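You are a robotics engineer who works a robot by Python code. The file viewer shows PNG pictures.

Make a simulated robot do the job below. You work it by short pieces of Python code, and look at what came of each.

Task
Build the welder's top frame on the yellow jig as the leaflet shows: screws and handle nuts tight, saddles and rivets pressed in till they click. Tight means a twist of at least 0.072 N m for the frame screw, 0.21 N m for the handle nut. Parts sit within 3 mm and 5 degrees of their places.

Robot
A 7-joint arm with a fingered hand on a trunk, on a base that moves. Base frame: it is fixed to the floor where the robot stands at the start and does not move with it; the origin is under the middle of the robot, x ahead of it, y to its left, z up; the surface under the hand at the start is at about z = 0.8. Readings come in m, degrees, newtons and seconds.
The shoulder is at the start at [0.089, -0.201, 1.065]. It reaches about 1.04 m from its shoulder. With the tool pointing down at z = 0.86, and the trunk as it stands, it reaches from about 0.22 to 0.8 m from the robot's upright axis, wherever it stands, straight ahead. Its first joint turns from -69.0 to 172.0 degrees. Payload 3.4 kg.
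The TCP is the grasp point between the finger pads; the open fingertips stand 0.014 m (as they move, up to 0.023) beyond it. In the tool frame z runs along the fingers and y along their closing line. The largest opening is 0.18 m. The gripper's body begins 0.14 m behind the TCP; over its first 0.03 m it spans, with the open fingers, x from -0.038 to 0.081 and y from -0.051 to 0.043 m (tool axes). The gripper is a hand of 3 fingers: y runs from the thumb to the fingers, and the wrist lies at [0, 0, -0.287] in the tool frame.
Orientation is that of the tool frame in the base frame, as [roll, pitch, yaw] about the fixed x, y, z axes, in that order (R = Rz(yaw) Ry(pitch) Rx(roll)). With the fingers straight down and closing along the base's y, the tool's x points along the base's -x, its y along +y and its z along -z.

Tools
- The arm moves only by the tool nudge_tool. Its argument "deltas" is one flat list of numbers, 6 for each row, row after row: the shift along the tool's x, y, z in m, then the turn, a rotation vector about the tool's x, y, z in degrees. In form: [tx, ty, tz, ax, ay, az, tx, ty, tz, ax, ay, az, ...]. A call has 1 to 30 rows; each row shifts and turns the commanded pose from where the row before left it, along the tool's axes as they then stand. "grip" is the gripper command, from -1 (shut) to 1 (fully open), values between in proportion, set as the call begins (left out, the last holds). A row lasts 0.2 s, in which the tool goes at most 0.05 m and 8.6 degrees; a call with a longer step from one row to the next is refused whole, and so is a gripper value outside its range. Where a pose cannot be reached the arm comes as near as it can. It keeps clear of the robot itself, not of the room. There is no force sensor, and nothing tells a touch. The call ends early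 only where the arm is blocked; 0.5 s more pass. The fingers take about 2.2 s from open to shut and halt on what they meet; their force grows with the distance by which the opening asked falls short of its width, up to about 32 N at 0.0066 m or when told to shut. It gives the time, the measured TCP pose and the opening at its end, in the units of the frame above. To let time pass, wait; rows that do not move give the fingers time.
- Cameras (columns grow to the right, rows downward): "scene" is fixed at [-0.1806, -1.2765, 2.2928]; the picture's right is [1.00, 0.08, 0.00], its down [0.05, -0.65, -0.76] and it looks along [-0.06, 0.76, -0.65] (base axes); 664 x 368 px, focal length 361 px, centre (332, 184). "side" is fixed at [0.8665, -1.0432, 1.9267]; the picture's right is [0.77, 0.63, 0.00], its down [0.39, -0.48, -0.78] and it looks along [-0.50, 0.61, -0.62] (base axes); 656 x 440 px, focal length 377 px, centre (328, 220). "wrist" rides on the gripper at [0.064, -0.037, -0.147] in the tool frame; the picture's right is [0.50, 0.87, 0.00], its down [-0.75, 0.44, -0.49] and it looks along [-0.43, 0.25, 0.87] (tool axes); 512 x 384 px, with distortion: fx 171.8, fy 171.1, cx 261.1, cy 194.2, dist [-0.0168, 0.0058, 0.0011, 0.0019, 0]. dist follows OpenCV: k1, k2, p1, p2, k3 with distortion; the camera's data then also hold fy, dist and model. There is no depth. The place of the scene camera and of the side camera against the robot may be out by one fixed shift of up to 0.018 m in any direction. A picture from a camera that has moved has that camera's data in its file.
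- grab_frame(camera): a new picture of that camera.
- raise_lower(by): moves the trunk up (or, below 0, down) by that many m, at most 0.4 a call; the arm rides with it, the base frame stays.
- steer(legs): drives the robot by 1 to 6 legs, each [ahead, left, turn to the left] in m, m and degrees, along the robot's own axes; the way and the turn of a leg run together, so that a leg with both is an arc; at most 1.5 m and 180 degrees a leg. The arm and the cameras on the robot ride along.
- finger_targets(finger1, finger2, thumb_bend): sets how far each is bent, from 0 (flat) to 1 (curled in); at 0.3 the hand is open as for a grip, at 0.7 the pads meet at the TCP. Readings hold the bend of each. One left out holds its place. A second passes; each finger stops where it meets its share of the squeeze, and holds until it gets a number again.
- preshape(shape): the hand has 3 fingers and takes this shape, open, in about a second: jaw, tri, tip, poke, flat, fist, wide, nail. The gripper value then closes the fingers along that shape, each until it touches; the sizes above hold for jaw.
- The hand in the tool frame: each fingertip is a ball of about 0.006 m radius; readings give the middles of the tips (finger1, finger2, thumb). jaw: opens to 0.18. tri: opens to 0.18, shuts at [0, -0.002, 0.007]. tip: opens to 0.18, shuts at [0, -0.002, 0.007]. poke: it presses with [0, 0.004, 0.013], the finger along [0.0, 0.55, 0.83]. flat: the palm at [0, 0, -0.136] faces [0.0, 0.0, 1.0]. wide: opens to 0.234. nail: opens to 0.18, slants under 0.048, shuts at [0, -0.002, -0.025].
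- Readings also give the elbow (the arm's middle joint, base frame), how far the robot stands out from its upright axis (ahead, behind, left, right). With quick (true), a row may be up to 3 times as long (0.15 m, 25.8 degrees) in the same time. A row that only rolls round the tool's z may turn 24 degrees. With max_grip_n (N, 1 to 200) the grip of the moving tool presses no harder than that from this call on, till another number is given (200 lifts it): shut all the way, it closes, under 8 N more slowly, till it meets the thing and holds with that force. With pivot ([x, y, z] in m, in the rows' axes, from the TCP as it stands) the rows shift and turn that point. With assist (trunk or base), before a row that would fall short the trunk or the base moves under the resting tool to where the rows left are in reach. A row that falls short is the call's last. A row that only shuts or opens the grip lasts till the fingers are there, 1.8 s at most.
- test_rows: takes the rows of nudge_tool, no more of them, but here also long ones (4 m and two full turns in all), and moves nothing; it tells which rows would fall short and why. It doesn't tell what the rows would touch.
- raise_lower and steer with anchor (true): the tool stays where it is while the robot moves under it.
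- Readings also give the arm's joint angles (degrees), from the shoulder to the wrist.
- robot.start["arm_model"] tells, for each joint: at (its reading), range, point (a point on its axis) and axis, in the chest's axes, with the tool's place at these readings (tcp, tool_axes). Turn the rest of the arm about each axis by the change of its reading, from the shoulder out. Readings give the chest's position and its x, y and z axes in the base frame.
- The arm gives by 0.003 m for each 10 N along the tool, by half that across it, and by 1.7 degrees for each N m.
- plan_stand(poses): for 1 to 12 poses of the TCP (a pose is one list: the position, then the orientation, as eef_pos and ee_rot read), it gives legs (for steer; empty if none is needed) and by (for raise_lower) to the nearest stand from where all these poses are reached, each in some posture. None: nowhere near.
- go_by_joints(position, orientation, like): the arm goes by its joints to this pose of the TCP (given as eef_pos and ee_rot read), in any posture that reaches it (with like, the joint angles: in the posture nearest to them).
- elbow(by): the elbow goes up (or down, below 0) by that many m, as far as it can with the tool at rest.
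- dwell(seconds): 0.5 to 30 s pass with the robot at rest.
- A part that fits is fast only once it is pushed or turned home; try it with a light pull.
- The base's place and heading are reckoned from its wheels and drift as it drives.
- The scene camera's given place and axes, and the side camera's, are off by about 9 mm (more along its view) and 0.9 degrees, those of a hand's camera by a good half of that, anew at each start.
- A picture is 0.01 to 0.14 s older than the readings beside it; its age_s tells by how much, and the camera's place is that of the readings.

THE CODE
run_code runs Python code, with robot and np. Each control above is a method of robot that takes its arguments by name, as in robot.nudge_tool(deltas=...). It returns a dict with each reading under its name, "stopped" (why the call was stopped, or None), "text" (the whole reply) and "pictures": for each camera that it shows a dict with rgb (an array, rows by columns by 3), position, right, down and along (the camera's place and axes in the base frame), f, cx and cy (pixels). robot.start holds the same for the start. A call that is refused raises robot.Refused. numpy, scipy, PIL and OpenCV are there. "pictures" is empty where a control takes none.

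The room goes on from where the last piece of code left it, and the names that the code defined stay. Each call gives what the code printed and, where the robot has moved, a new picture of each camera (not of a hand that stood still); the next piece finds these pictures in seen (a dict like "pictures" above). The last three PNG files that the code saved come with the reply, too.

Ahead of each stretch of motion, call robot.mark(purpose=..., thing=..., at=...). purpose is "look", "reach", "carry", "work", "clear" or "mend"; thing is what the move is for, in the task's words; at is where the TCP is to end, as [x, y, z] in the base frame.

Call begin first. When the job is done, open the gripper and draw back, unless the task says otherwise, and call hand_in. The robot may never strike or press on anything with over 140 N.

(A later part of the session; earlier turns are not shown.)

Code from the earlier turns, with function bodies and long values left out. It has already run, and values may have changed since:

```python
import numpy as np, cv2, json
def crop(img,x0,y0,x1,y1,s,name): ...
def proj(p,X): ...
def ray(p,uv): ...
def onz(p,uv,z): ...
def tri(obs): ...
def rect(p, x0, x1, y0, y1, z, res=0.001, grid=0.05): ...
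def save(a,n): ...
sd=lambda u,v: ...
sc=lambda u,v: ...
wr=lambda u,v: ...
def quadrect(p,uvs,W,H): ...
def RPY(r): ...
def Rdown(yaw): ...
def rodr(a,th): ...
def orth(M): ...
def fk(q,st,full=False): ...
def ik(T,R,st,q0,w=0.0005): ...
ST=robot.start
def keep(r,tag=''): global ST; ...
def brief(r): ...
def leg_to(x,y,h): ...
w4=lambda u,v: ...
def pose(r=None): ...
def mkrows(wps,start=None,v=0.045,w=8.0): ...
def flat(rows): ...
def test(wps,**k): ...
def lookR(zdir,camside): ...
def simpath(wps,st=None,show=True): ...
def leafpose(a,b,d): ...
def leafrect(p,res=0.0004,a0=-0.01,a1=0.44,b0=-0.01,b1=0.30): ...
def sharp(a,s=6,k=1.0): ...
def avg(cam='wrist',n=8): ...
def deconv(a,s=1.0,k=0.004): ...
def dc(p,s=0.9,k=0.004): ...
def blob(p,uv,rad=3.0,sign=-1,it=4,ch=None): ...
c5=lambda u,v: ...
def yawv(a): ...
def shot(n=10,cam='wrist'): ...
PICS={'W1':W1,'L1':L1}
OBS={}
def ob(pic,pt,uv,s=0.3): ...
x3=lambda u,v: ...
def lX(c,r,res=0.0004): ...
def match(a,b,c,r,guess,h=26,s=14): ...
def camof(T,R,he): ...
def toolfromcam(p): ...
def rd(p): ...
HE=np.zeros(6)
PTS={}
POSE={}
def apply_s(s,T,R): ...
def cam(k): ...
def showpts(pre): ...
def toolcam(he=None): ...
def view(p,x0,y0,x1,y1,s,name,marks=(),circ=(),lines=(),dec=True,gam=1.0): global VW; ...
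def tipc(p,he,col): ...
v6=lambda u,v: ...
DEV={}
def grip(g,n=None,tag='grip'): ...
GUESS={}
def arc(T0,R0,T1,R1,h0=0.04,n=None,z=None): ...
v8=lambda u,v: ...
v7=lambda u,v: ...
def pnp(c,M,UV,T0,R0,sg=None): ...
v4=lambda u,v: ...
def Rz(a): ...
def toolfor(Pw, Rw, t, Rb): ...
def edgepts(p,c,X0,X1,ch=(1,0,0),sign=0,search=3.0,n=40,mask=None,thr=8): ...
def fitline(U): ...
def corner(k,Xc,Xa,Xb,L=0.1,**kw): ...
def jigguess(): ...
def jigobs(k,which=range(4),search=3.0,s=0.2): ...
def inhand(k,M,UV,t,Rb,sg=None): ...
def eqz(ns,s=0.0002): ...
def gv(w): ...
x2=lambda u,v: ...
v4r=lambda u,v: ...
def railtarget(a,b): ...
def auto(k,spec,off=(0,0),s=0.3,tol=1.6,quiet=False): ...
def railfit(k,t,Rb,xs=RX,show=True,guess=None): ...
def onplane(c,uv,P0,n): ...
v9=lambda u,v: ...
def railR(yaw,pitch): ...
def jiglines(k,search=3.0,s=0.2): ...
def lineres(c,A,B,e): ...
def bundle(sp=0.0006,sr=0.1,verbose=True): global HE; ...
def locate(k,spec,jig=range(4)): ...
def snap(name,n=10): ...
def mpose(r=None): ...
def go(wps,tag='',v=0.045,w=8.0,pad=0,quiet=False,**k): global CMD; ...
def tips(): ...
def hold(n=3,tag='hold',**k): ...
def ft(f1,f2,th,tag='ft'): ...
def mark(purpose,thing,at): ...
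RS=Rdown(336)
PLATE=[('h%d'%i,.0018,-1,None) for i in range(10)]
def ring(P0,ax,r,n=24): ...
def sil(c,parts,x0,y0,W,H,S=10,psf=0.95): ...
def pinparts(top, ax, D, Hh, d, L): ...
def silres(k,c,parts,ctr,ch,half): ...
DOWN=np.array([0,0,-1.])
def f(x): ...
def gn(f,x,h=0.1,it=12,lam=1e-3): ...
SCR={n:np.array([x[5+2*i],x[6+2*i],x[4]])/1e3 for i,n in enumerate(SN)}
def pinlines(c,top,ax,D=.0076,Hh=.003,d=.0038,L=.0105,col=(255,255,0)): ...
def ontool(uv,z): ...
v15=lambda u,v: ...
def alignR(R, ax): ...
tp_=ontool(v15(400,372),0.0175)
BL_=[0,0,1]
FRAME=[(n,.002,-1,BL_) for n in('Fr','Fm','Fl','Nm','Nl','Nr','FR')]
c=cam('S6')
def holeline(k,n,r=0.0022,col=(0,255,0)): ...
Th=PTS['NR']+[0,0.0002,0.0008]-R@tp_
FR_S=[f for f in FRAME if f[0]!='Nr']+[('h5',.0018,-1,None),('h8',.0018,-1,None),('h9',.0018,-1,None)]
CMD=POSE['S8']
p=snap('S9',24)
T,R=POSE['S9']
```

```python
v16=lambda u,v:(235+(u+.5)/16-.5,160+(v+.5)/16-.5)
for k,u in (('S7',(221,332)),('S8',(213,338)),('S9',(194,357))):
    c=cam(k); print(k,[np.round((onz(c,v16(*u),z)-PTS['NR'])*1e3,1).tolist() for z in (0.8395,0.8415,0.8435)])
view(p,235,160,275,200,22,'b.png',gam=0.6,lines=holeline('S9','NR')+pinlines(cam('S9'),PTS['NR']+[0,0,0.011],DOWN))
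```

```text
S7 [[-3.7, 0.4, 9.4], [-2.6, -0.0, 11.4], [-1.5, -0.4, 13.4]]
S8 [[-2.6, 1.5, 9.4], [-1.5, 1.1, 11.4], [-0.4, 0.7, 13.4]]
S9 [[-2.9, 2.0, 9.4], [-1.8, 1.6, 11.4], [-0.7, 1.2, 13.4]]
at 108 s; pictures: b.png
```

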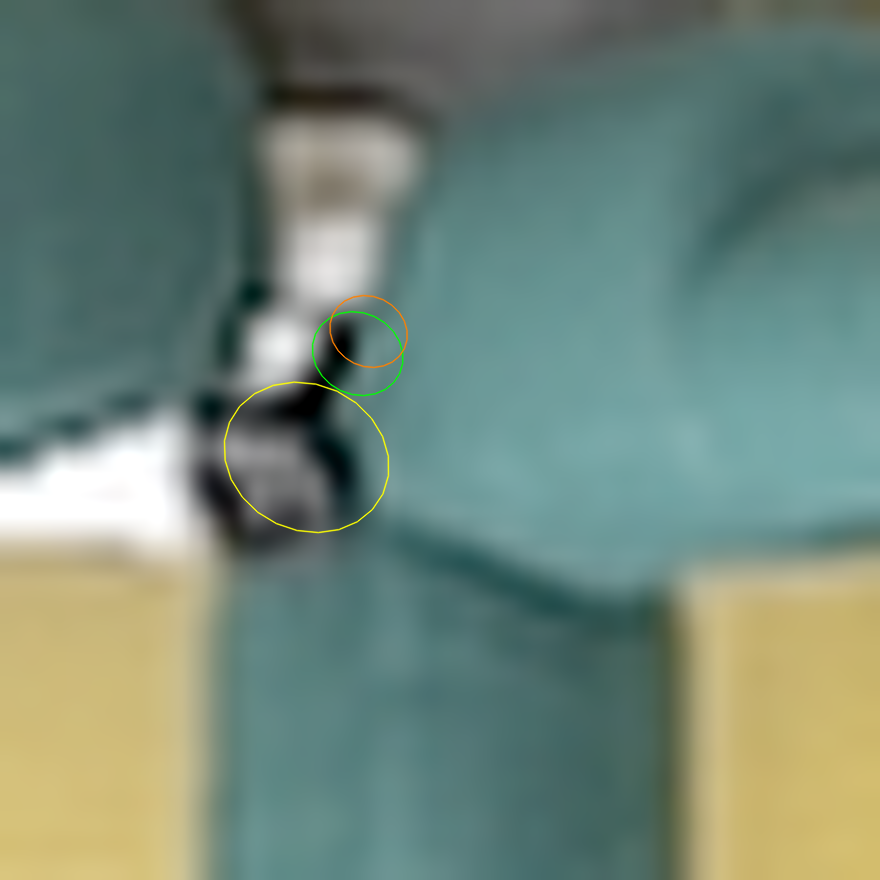

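```python
T,R=CMD
go([(T+[0.0012,-0.0011,0.0008],R)],'uprS0'); print(tips())
mark('clear','first frame screw',T+[0,0,0.02])
hold(3,grip=gv(0.02))
p=snap('S10',24); locate('S10',FR_S)
view(p,235,160,275,200,22,'b.png',gam=0.7,lines=holeline('S10','NR')+pinlines(cam('S10'),PTS['NR']+[0,0,0.011],DOWN))
```

```text
t 108.1 pos [453.3 -63.5 842.9] w 0.001 q [ 93 106 -72 128 -76  89  -1] err [-1.5  0.3 -0.7] [ 0.02 -0.02  0.04]
[[1.9, 2.1, 4.0], [-4.8, 2.8, 6.0], [0.4, -13.0, 7.0]]
t 110.0 w 0.0176 tips [[3.8, 2.8, 3.2], [-11.3, 6.9, 6.3], [0.1, -16.0, 7.5]] err [-1.3  0.3 -0.5]
Fr [0. 1.] ; Fm [0.2 0.9] ; Fl [0.3 0.9] ; Nm [2.6 3.7] X; Nl [0.  0.5] ; FR [-0.3  1.2] ; h8 [-0.9  1.1] ; h9 [-0.6  0.8] ; 
JcLf-JcRf:30 JcRf-JcRn:56 JcRn-JcLn:41 
HE [ 1.2   9.46 -4.78] [ 0.218 -0.313  0.057] cost 117.2 979 ('B', [0.4, 7.0, -0.0], [0.01, 0.0, 0.09])
S10 n 7 rms 0.05 d [ 0.6 -0.1 -0. ] [ 0.01 -0.01  0.03] sd [0.2 0.2 0.2] [] lines [[0.0, 0.1], [-0.0, -0.0], [0.1, 0.1]]
at 110 s; pictures: scene, wrist, side, b.png
```

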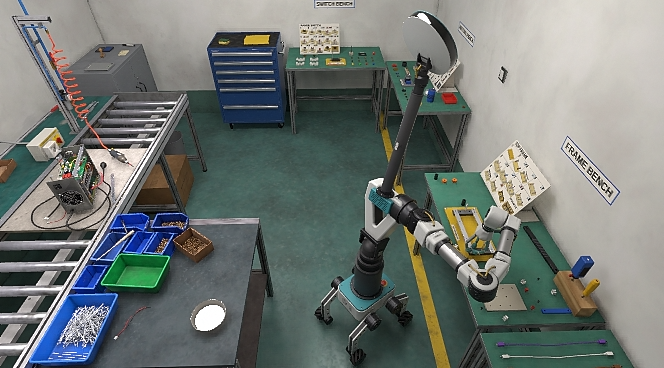

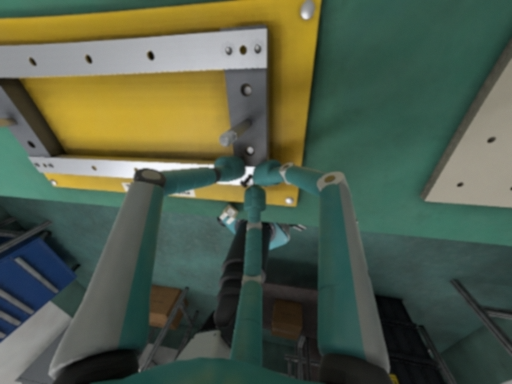

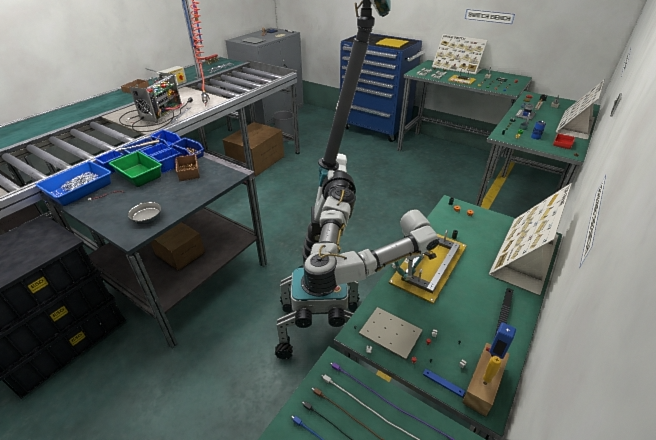

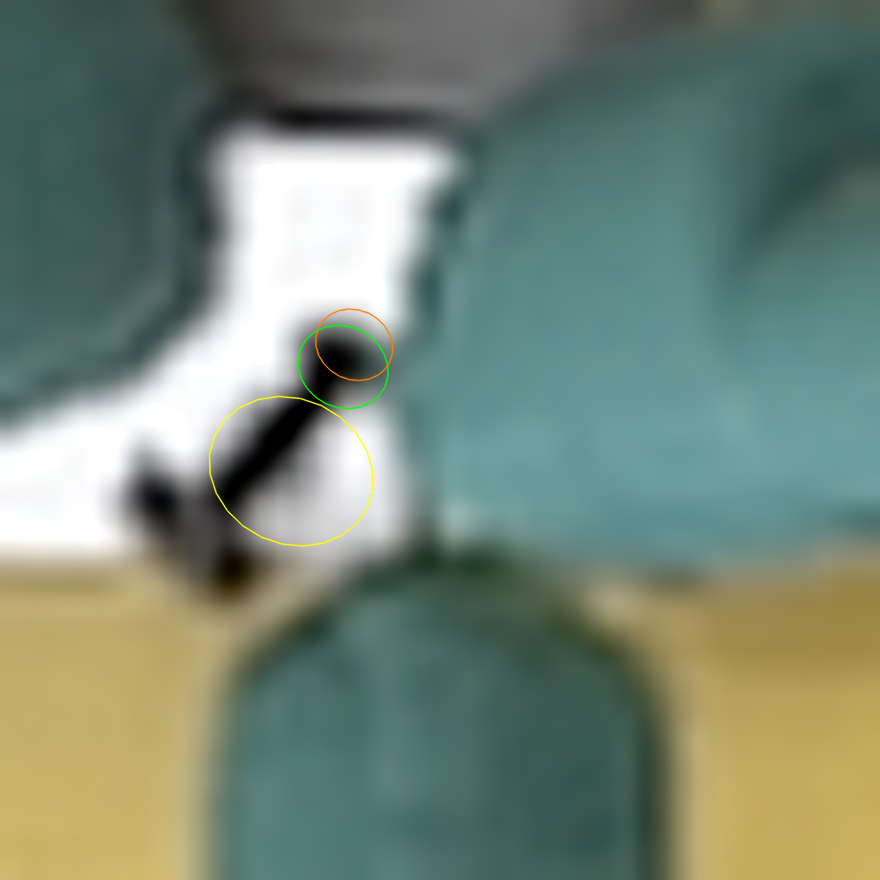

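```python
CMD=POSE['S10']; T,R=CMD
go([(T+[0,0,0.014],R,0.005)],'upS0'); print(tips())
p=snap('S11',24); locate('S11',FR_S)
view(p,225,150,285,210,15,'b.png',gam=0.9,lines=holeline('S11','NR'))
print(tips())
```

```text
t 111.1 pos [455.9 -63.6 857. ] w 0.0198 q [ 94 106 -70 128 -75  90   0] err [ 1.4 -0.1 -1. ] [-0.04 -0.05 -0.05]
[[13.7, 7.9, 7.3], [-14.2, 7.8, 6.6], [0.1, -16.0, 7.5]]
Fr [-1.1 -0.8] ; Fm [-1.4 -0.8] ; Fl [-1.4 -0.6] ; Nm [-1.1  3.1] X; Nl [-1.  -0.4] ; FR [-1.2 -0.7] ; h5 [-0.8 -0.3] ; h8 [-0.5 -0.6] ; h9 [-0.5 -0.4] ; 
JcLf-JcRf:52 JcRf-JcRn:59 JcRn-JcLn:40 
HE [ 1.2   9.45 -4.79] [ 0.217 -0.312  0.058] cost 119.2 1001 ('B', [0.4, 6.9, -0.1], [0.01, 0.0, 0.09])
S11 n 8 rms 0.08 d [-0.3 -0.7 -0.2] [-0.04  0.    0.01] sd [0.2 0.2 0.2] [] lines [[0.0, 0.1], [0.0, -0.0], [0.1, -0.0]]
[[13.7, 7.9, 7.3], [-14.2, 7.8, 6.6], [0.1, -16.0, 7.5]]
at 111 s; pictures: scene, wrist, side, b.png
```

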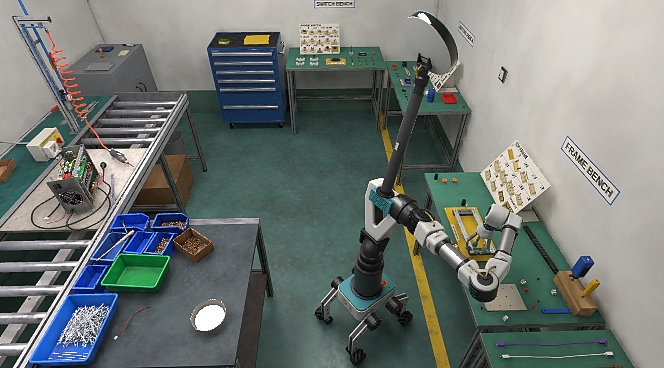

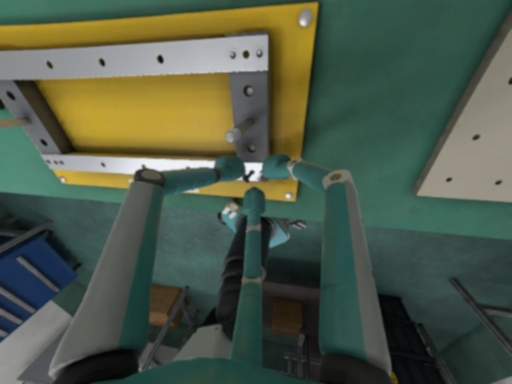

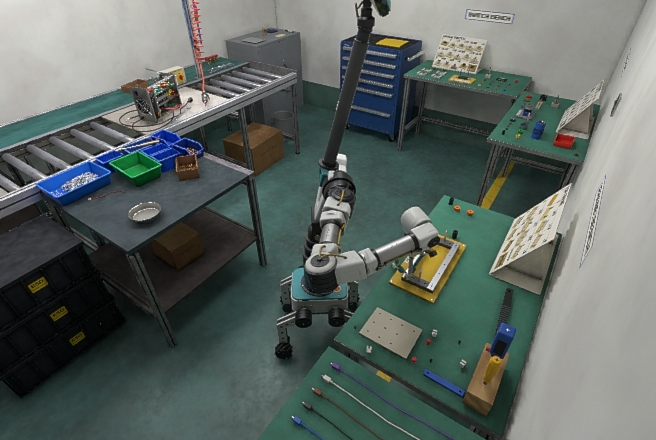

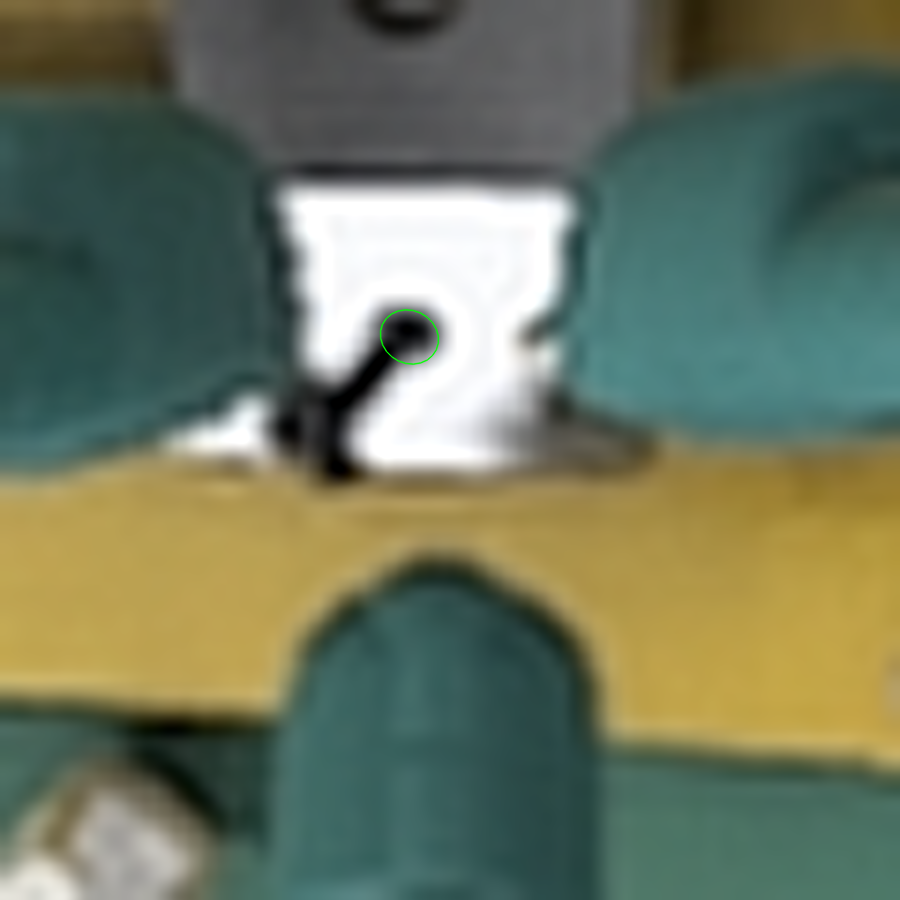

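```python
CMD=POSE['S11']; T,R=CMD
SC_T=np.array([0,-0.003,0.0065])   # wanted place of the head's top in the tool
TS=SCR['s1']-RS@SC_T
mark('reach','second frame screw',TS)
wps=[(T+[-0.008,-0.005,0.018],R,0.02),(np.array([0.44,-0.15,0.875]),RS),(TS+[0,0.02,0.035],RS),(TS+[0,0,0.013],RS,0.02)]; simpath(wps)
go(wps,'preS1')
ft(0.688,0.688,0.645)
p=snap('T0',24); locate('T0',PLATE)
T,R=POSE['T0']; print('screw in tool',np.round(R.T@(SCR['s1']-T)*1e3,1))
view(p,225,150,285,210,15,'b.png',gam=0.6,circ=tipc(p,HE,(255,0,0)),lines=pinlines(cam('T0'),SCR['s1'],DOWN))
```

```text
[ 94 105 -70 127 -74  91   0] 0.0
[ 95 109 -68 129 -74  95  -2] 0.0
[ 95 115 -67 131 -77  99  -6] 0.0
[ 97 125 -71 129 -78  99 -18] 0.0
[ 99 133 -74 126 -80  99 -30] 0.0
[101 139 -77 121 -82  99 -42] 0.0
[102 143 -79 117 -84  98 -49] 0.0
[102 144 -81 117 -86  97 -51] 0.0
t 113.9 pos [ 434.1 -368.7  835.1] w 0.019 q [ 99 145 -80 117 -84  95 -51] err [-0.6  1.1  1.3] [-0.4   0.08 -0.21]
t 114.9 None w 0.0117 bend [0.68, 0.68, 0.64] tips [[10.1, 5.7, 6.8], [-10.1, 4.2, 8.0], [-0.3, -20.4, 7.2]] err [-0.4  0.8  1. ]
h1 [ 0.1 -0.3] ; h2 [0. 0.] ; h4 [ 0.  -0.2] ; h5 [-0.1  0. ] ; h8 [-0.2 -0.1] ; h9 [-0.1  0.1] ; 
JcRf-JcRn:10 
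HE [ 1.2   9.44 -4.79] [ 0.217 -0.31   0.058] cost 119.9 1015 ('B', [0.4, 6.9, -0.1], [0.01, 0.01, 0.09])
T0 n 6 rms 0.06 d [-0.1  0.1 -0.3] [-0.02  0.01 -0.01] sd [0.3 0.4 0.4] [] lines [[0.1, -0.1]]
screw in tool [ 0.1 -3.3 20.2]
at 115 s; pictures: scene, wrist, side, b.png
```

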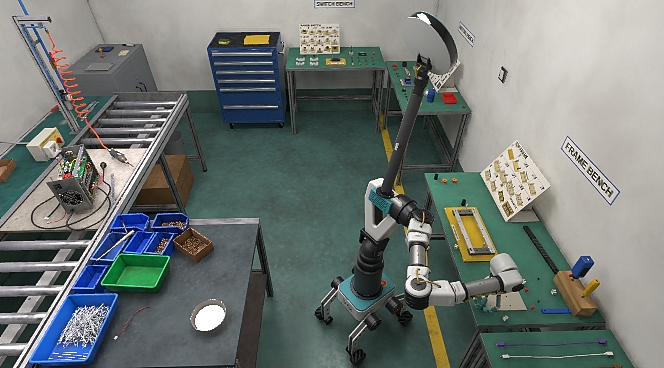

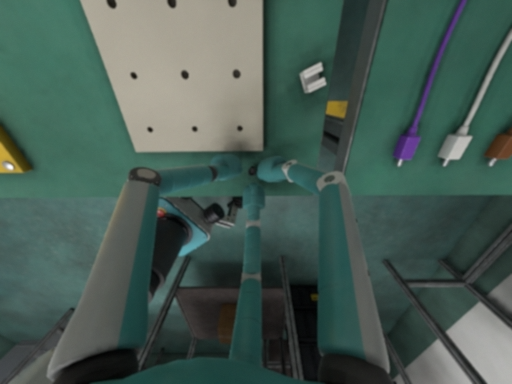

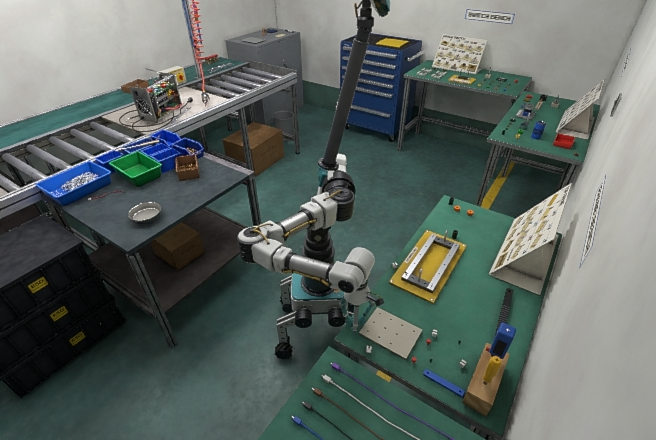

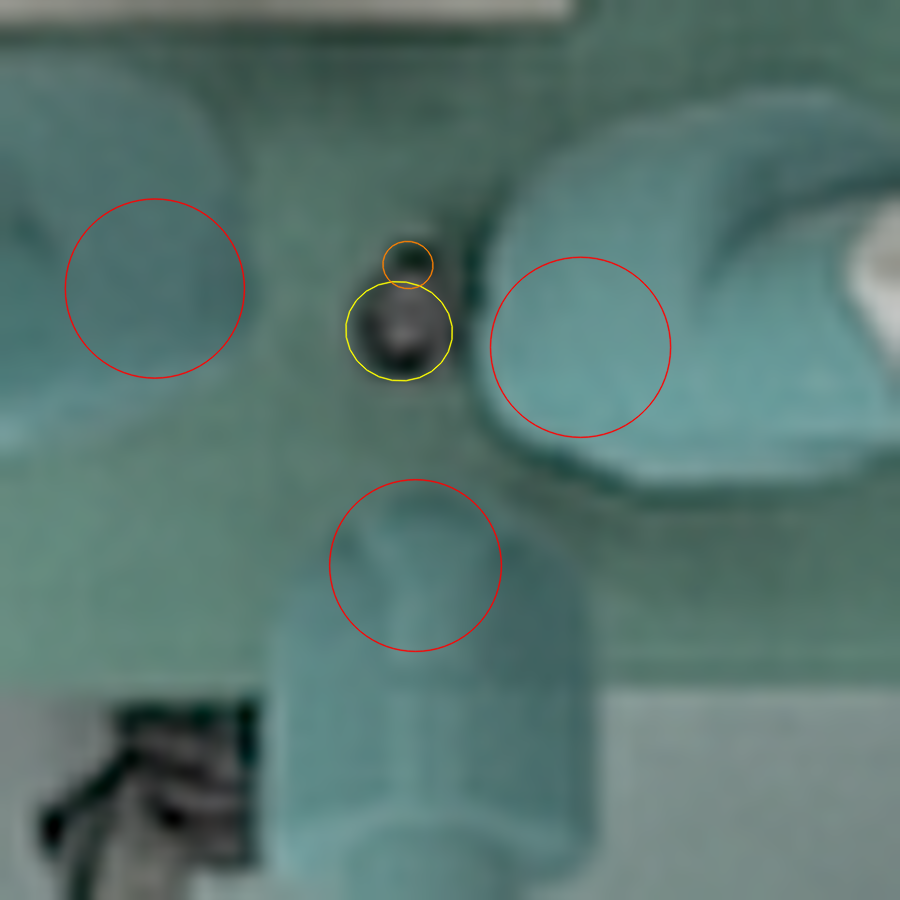

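```python
r=keep(robot.finger_targets(finger1=0.70,finger2=0.70)); print(r['bend'],tips())
p=snap('T1',24); view(p,225,150,285,210,15,'b.png',gam=0.6,circ=tipc(p,HE,(255,0,0)),lines=pinlines(cam('T0'),SCR['s1'],DOWN))
```

```text
[0.7, 0.7, 0.64] [[6.5, 4.1, 6.5], [-5.9, 3.9, 7.7], [-0.3, -20.4, 7.2]]
at 116 s; pictures: scene, wrist, side, b.png
```

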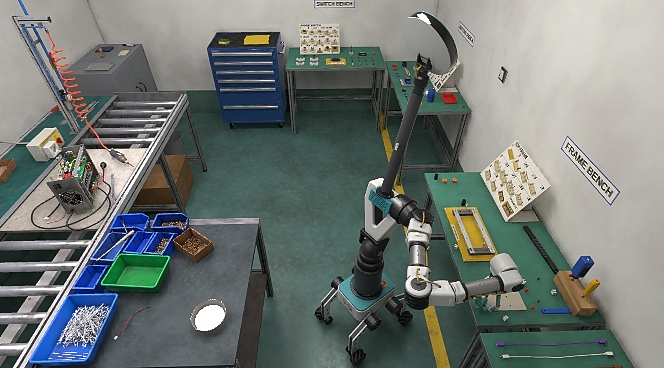

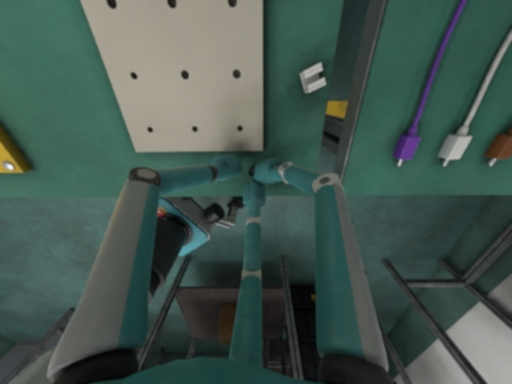

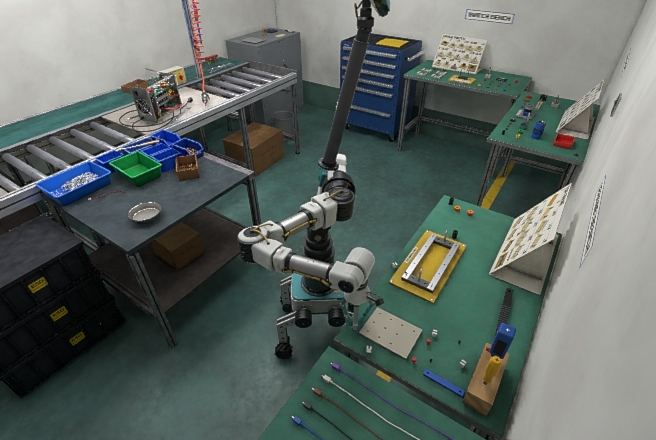

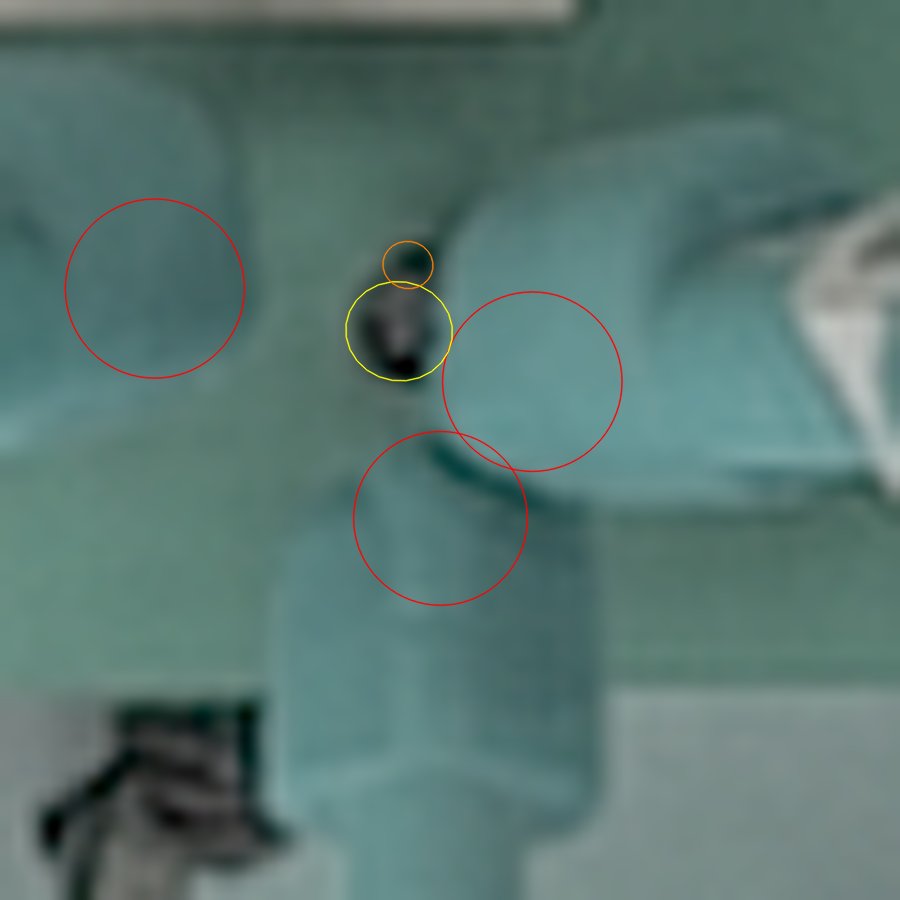

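```python
CMD=POSE['T0']
TS=SCR['s1']-RS@np.array([0.0002,-0.0058,0.0065])
go([(TS+[0,0,0.008],RS,0.006),(TS,RS,0.004)],'downS1')
p=snap('T2',24); locate('T2',PLATE)
T,R=POSE['T2']; print('screw in tool',np.round(R.T@(SCR['s1']-T)*1e3,1),tips())
view(p,230,155,280,205,18,'b.png',gam=0.6,circ=tipc(p,HE,(255,0,0)),lines=pinlines(cam('T2'),SCR['s1'],DOWN))
```

```text
t 117.0 pos [ 433.7 -371.6  820.9] w 0.0092 q [101 146 -82 117 -85  94 -53] err [0.3 0.7 0.1] [ 0.33 -0.25  0.29]
h1 [ 0.6 -1.1] ; h2 [ 0.5 -0.9] ; h4 [ 0.6 -1.1] ; h5 [ 0.5 -0.7] ; h8 [ 0.6 -0.9] ; h9 [ 0.5 -0.7] ; 

HE [ 1.19  9.43 -4.81] [ 0.217 -0.306  0.049] cost 121.2 1027 ('B', [0.4, 6.9, -0.1], [0.01, 0.01, 0.08])
T2 n 6 rms 0.07 d [-0.6  0.3  0.2] [ 0.01 -0.   -0.01] sd [0.3 0.3 0.4] [] lines []
screw in tool [ 0.5 -5.3  6.8] [[6.5, 4.1, 6.5], [-5.9, 3.9, 7.7], [-0.3, -20.4, 7.2]]
at 117 s; pictures: scene, wrist, side, b.png
```

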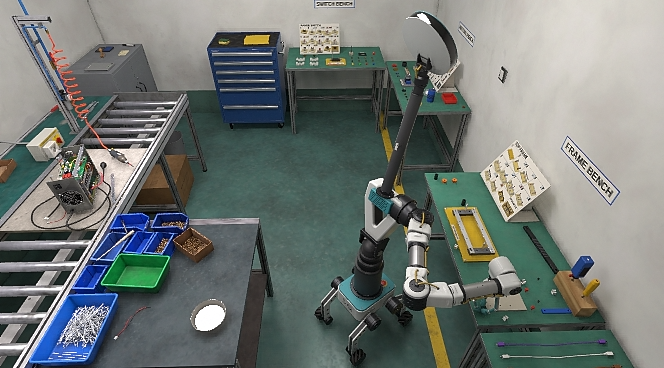

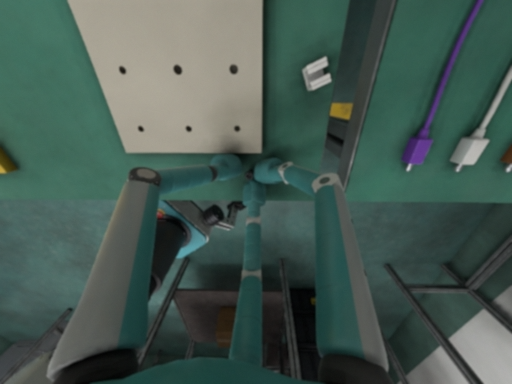

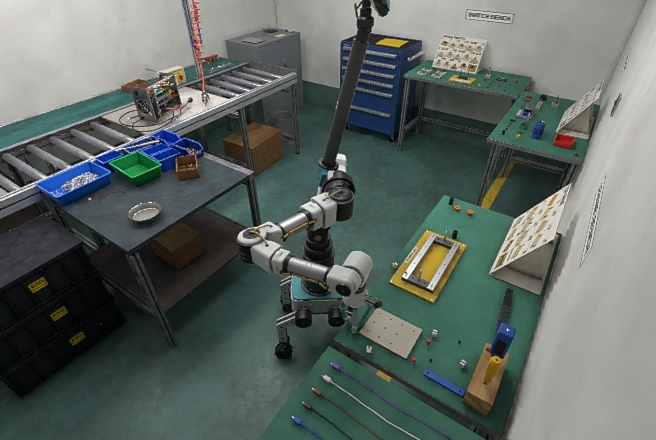

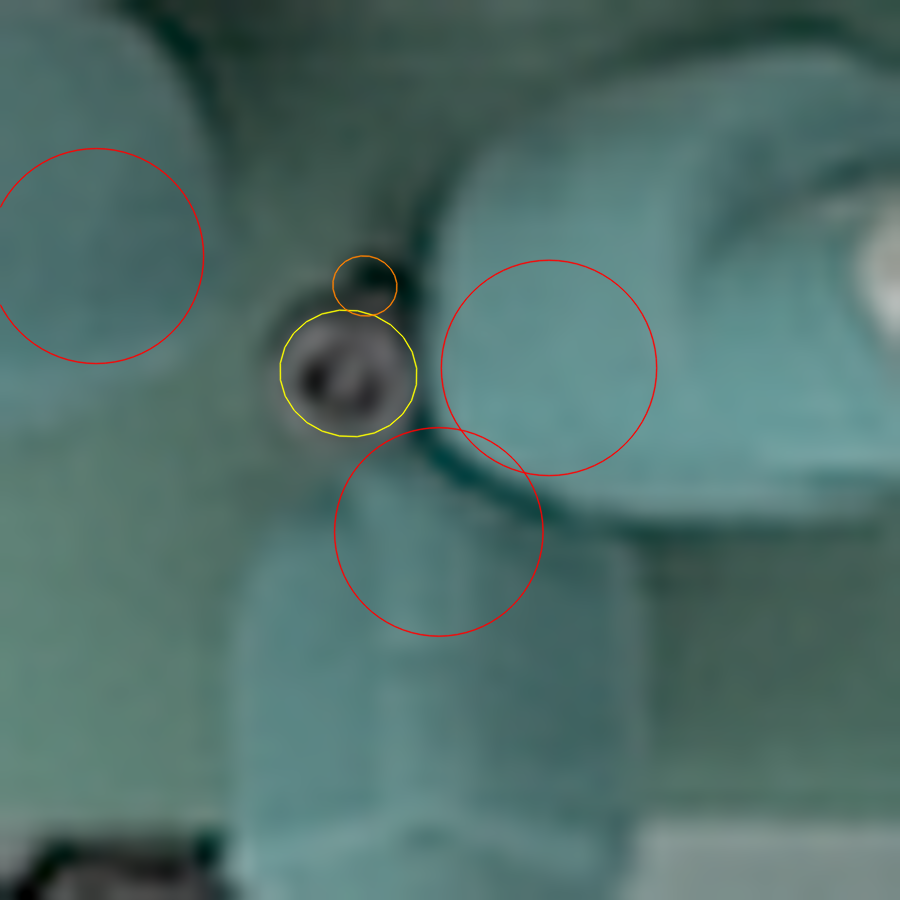

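```python
CMD=POSE['T2']; T,R=CMD
go([(T+R@np.array([0.0,-0.0017,0]),R)],'nestS1')
r=keep(robot.finger_targets(thumb_bend=0.683)); print(r['bend'],tips())
p=snap('T3',24)
a=view(p,230,155,280,205,13,None,gam=0.6,circ=tipc(p,HE,(255,0,0)),lines=pinlines(cam('T3'),SCR['s1'],DOWN))
T,R=CMD; mark('carry','second frame screw',[0.555,-0.046,0.848])
go([(T+[0,0,0.016],R,0.008)],'liftS1'); print(tips())
p=snap('T4',24); save(np.hstack([a,view(p,230,155,280,205,13,None,gam=0.6,circ=tipc(p,HE,(255,0,0)))]),'b.png')
```

```text
t 117.5 pos [ 432.7 -371.6  820.5] w 0.0092 q [101 146 -83 117 -85  94 -52] err [-1.3 -1.5 -0.6] [ 0.   -0.01 -0.01]
[0.7, 0.69, 0.68] [[6.5, 4.1, 6.5], [-7.2, 3.1, 7.7], [0.2, -12.2, 7.7]]
t 119.9 pos [ 434.  -369.3  836.3] w 0.0018 q [100 145 -80 117 -84  95 -52] err [-0.   0.8 -0.8] [-0.04 -0.1  -0.01]
[[6.4, 2.5, 7.6], [-7.2, 3.1, 7.7], [0.2, -12.2, 7.7]]
at 120 s; pictures: scene, wrist, side, b.png
```

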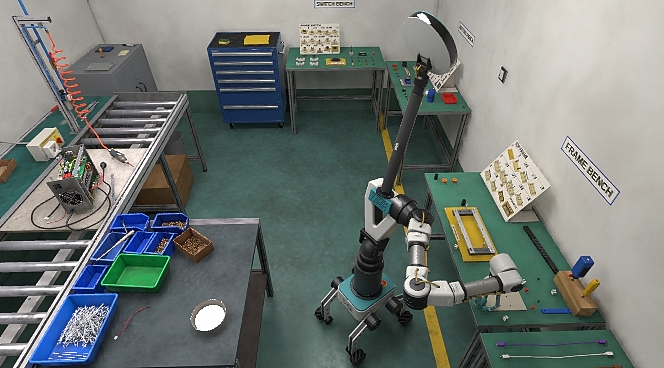

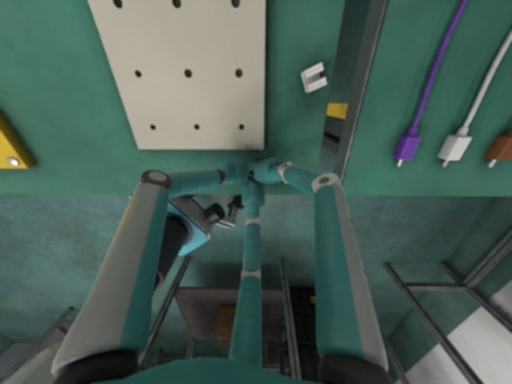

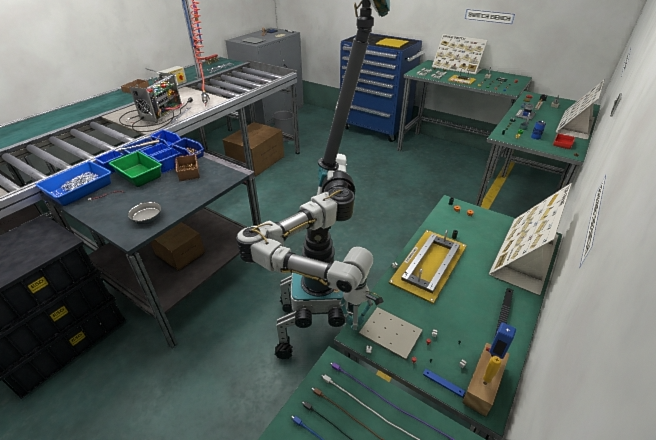

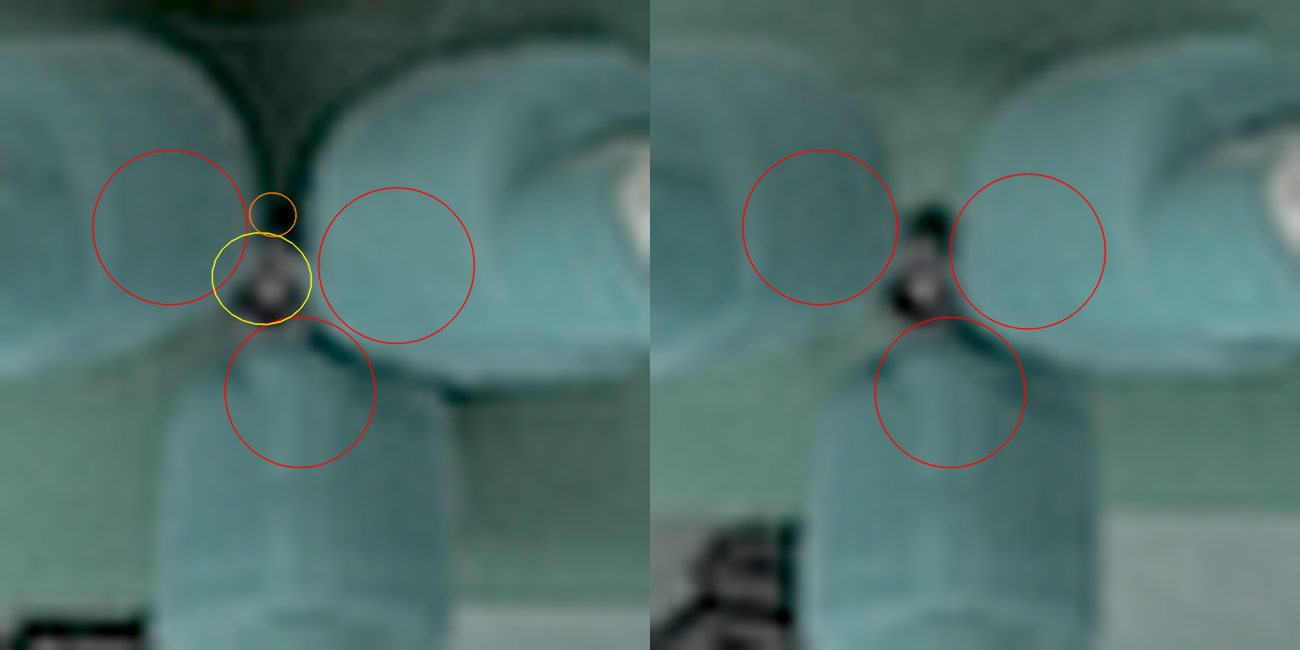

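```python
v13=lambda u,v:(230+(u+.5)/13-.5,155+(v+.5)/13-.5)
hd=ontool(v13(270,291),0.0065); tp_=ontool(v13(281,221),0.020); print(hd*1e3,tp_*1e3)
tp_=(tp_+hd+[0,0,0.0135])/2
RF=Rdown(276); Th=PTS['FR']+[0,0,0.007]-RF@tp_; T0,R0=CMD
wps=[(T0+[0.015,0.025,0.025],R0,0.04),(np.array([0.565,-0.14,0.872]),RF),(Th+[0.003,-0.01,0.012],RF,0.04),(Th,RF,0.009)]; simpath(wps)
go(wps,'carryS1'); print(tips())
p=snap('T5',24); view(p,0,0,512,384,2,'a.png',gam=0.9)
FR_F=[(n,.002,-1,BL_) for n in('Fr','Fm','Fl','Nm','Nl','Nr')]+[('h%d'%i,.0018,-1,None) for i in (6,7,8,9)]
locate('T5',FR_F); T,R=POSE['T5']; print('tip - hole',(T+R@tp_-PTS['FR'])*1e3)
view(p,230,155,280,205,18,'b.png',gam=0.8,lines=holeline('T5','FR')+pinlines(toolcam(),hd,(tp_-hd)/np.linalg.norm(tp_-hd),d=.003))
```

```text
[-0.18542032 -3.23215113  6.5       ] [ 0.21816839 -3.33434172 20.        ]
[ 98 140 -76 116 -81  97 -47] 0.0
[ 95 134 -74 117 -80  96 -29] 0.0
[ 93 128 -72 117 -80  95 -12] 0.0
[ 91 121 -70 116 -80  96   5] 0.0
[ 88 114 -67 114 -81  96  21] 0.0
[ 87 107 -64 111 -82  98  37] 0.0
[ 87  99 -61 110 -83 101  48] 0.0
[ 87  90 -60 111 -85 103  57] 0.0
[ 87  89 -61 111 -86 102  58] 0.0
[ 87  89 -61 111 -86 102  58] 0.0
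t 123.1 pos [551.8 -46.5 858.2] w 0.0017 q [ 83  91 -57 113 -85 102  59] err [-0.2 -0.3  1. ] [ 0.08  0.22 -0.02]
[[6.4, 2.5, 7.6], [-7.2, 3.1, 7.7], [0.2, -12.2, 7.7]]
Fr [-0.4  0.4] ; Fm [-0.3  0.3] ; Fl [-0.4  0.3] ; Nm [-0.2  0.4] ; Nl [1.6 1.4] X; Nr [-0.2  0.5] ; h9 [0.7 0.7] ; 
JcLf-JcRf:59 JcRf-JcRn:70 JcRn-JcLn:16 
HE [ 1.18  9.42 -4.82] [ 0.221 -0.306  0.046] cost 123.6 1045 ('B', [0.3, 6.9, -0.1], [0.0, 0.0, 0.09])
T5 n 6 rms 0.09 d [-0.1 -0.1 -0.6] [-0.01 -0.02  0.09] sd [0.3 0.3 0.3] [] lines [[-0.1, -0.1], [0.0, -0.1], [0.0, -0.1]]
tip - hole [-0.30356044 -0.36790306  7.30412627]
at 123 s; pictures: scene, wrist, side, a.png, b.png
```

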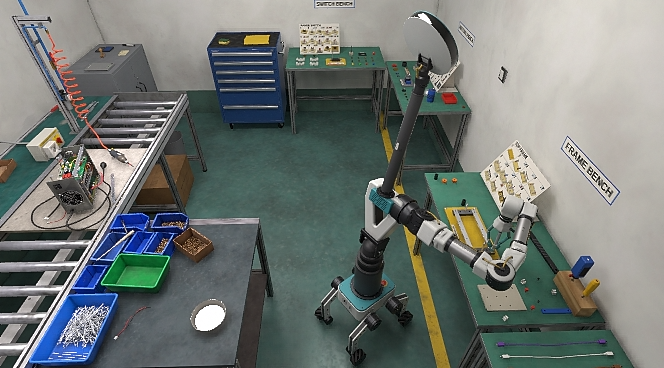

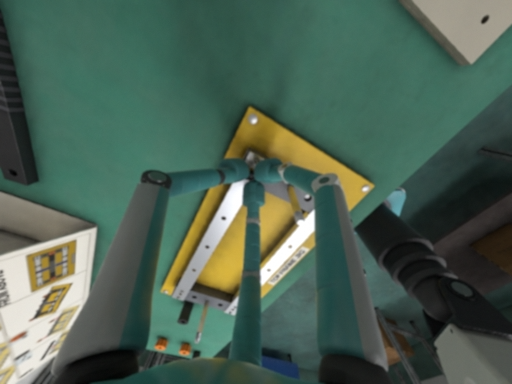

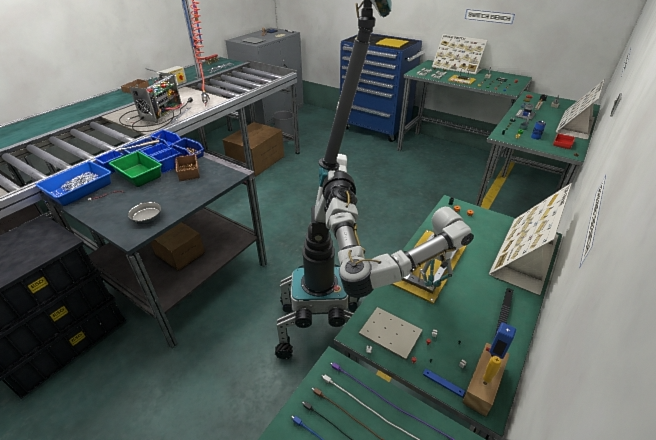

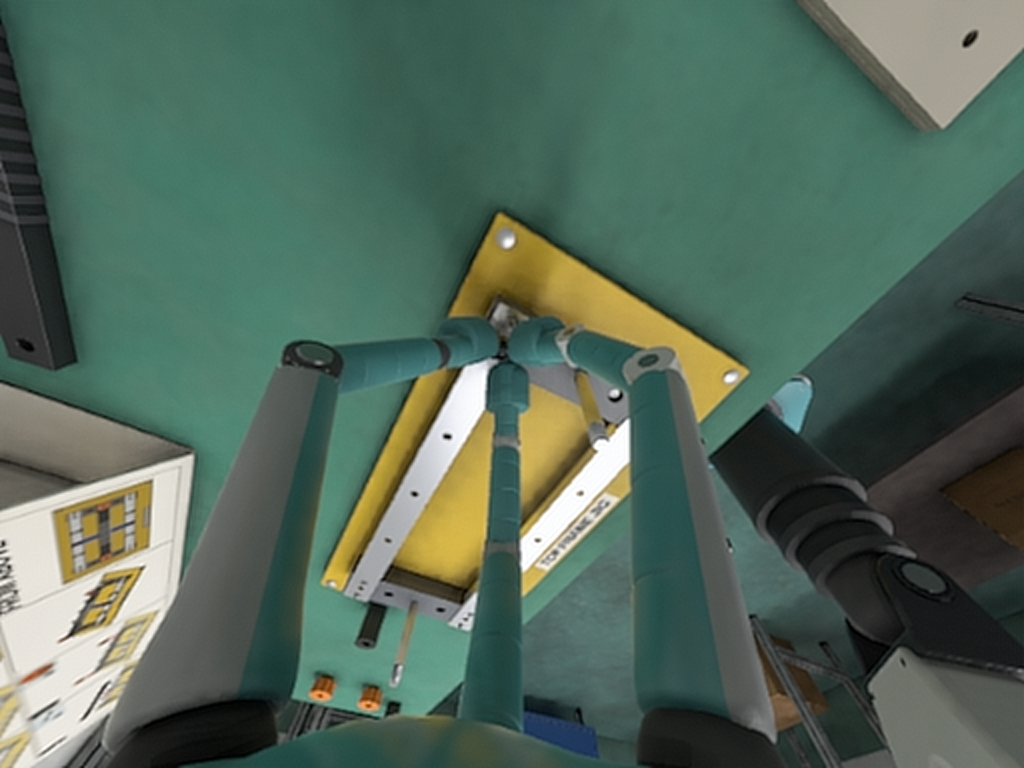

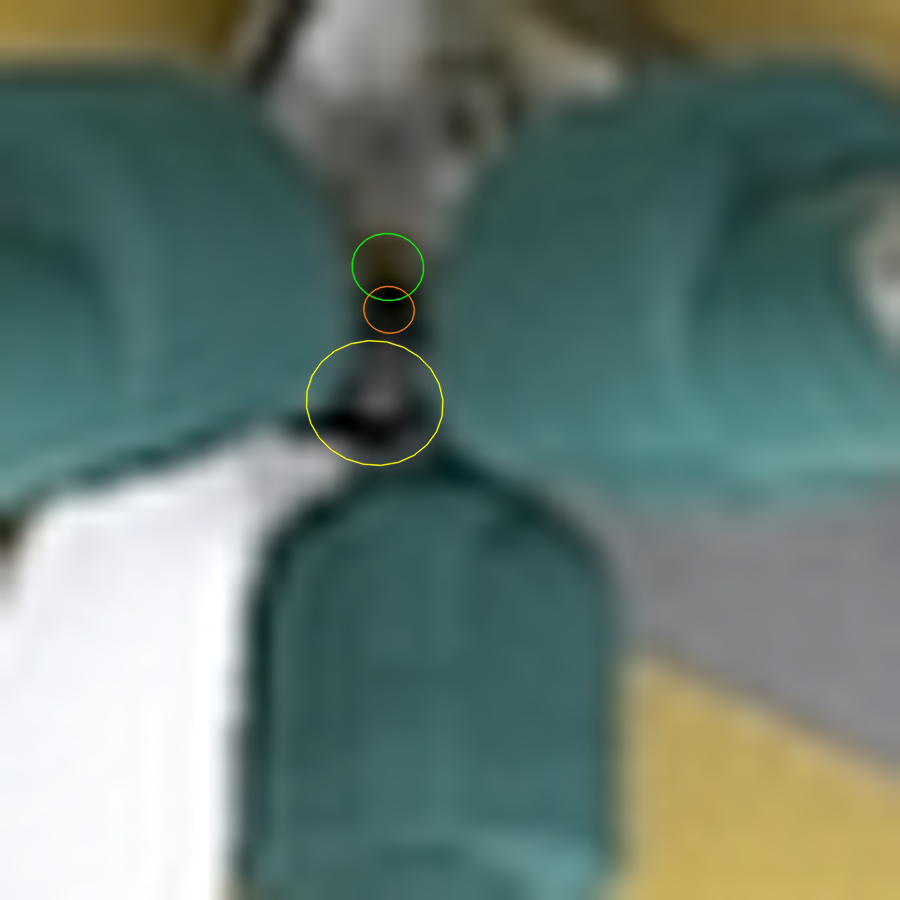

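```python
FR_F=[f for f in FR_F if f[0]!='Nl']
def servo(k,hole,dz,tp,spec,R=None,v=0.003,name=None,n=24,lat=None):
    """from picture k, bring the tool point tp to dz above the hole; take picture name"""
    global CMD
    CMD=POSE[k]; T0,R0=CMD; R=R0 if R is None else R
    H=PTS[hole] if isinstance(hole,str) else hole
    Th=H+[0,0,dz]-R@tp; wps=[(Th,R,v)]
    if lat is not None: wps=[(np.r_[Th[:2],T0[2]-lat],R,v)]+wps
    go(wps,name,quiet=True); p=snap(name,n); auto(name,spec,quiet=True); jiglines(name); bundle(verbose=False)
    T,R=POSE[name]; print(name,'t',ST['time'],'tip-hole',np.round((T+R@tp-H)*1e3,2),'tips',tips(),'npts',sum(1 for o in OBS if o[0]==name),'dev',np.round(DEV[name][:3]*1e3,1)); return p
def zoom(k,hole,s=13,gam=0.7):
    return view(PICS[k],230,155,280,205,s,None,gam=gam,lines=holeline(k,hole)+pinlines(toolcam(),hd,(tp_-hd)/np.linalg.norm(tp_-hd),d=.003))
servo('T5','FR',0.001,tp_,FR_F,name='T6')
save(np.hstack([zoom('T5','FR'),zoom('T6','FR')]),'b.png')
```

```text
T6 t 124.0 tip-hole [0.21 0.29 0.15] tips [[6.4, 2.5, 7.6], [-7.2, 3.1, 7.7], [0.2, -12.2, 7.7]] npts 6 dev [-0.5 -0.6  0. ]
at 124 s; pictures: scene, wrist, side, b.png
```

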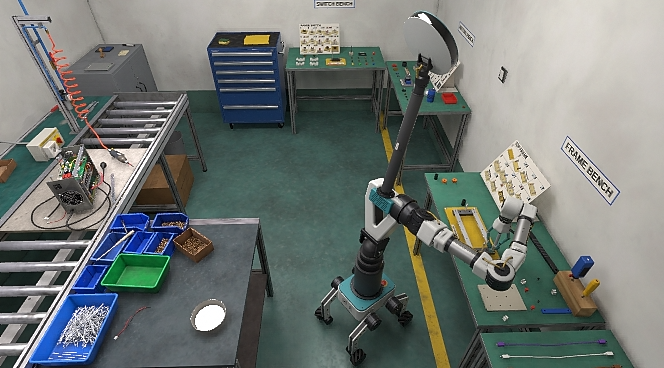

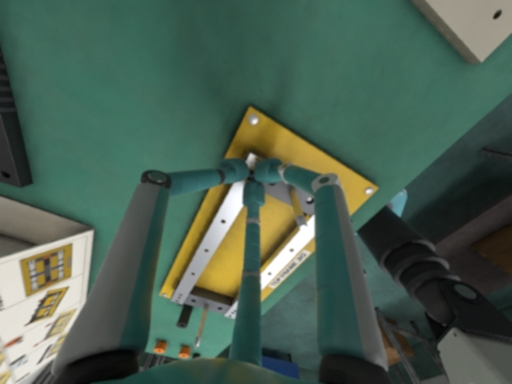

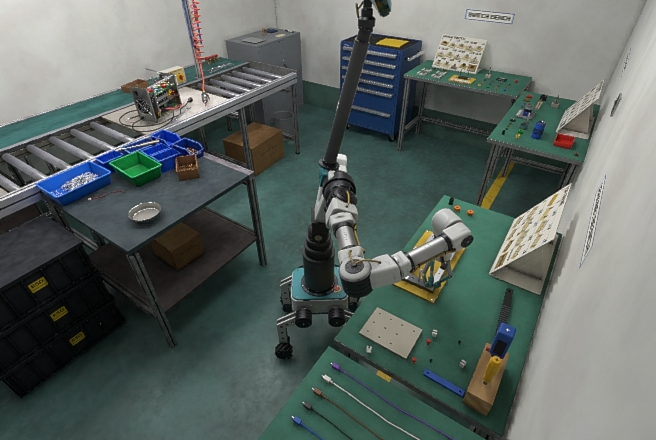

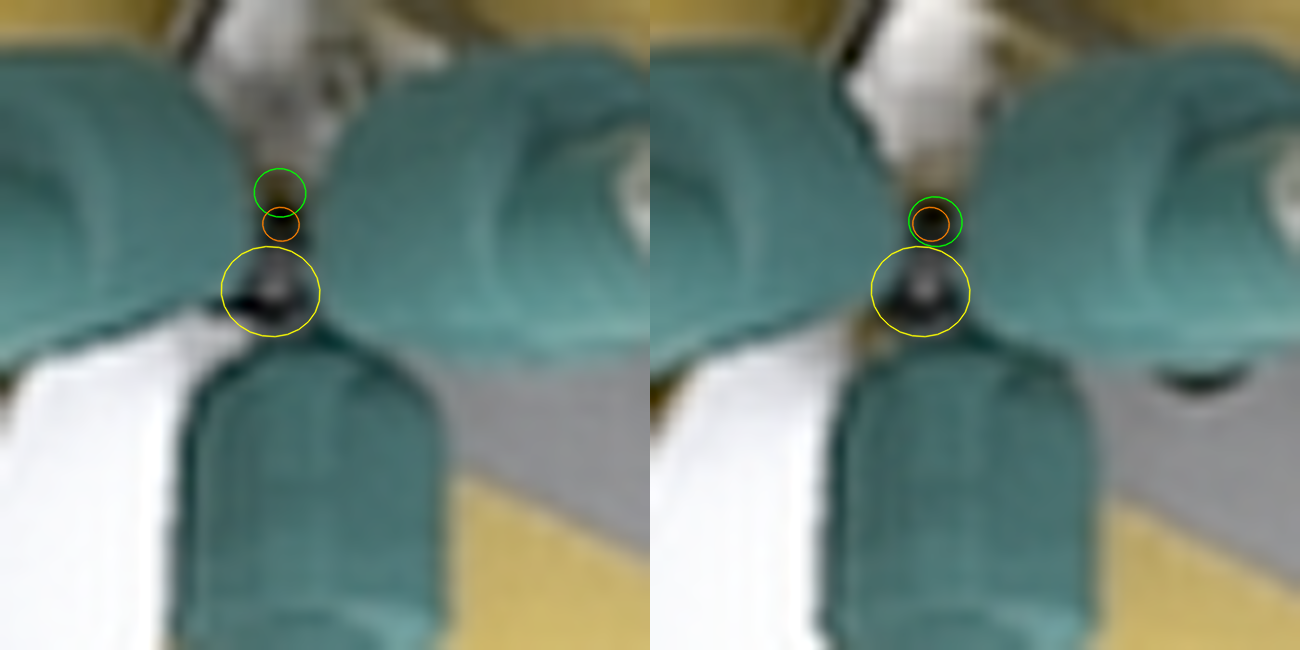

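```python
def shift(k0,k1,ctr,half=4):
    a=PICS[k0]['f32'].mean(2); b=PICS[k1]['f32'].mean(2); U,V=np.meshgrid(np.arange(-half,half+.1,.5),np.arange(-half,half+.1,.5)); m=np.hypot(U,V)<=half
    g=lambda im,d:cv2.remap(im,(U+ctr[0]+d[0]).astype(np.float32),(V+ctr[1]+d[1]).astype(np.float32),cv2.INTER_CUBIC)[m]
    A=g(a,(0,0)); best=max(((np.corrcoef(A,g(b,(x,y)))[0,1],x,y) for x in np.arange(-3,3.01,.1) for y in np.arange(-3,3.01,.1))); return np.round(best,2)
servo('T6','FR',-0.003,tp_,FR_F,name='T7',v=0.0011)
print(shift('T6','T7',proj(toolcam(),hd),3))
save(np.hstack([zoom('T6','FR'),zoom('T7','FR')]),'b.png')
```

```text
T7 t 124.8 tip-hole [ 0.06 -0.37 -3.03] tips [[6.4, 2.5, 7.6], [-7.2, 3.1, 7.7], [0.2, -12.2, 7.7]] npts 6 dev [-1.3 -0.5  0.2]
[0.99 0.   0.  ]
at 125 s; pictures: scene, wrist, side, b.png
```

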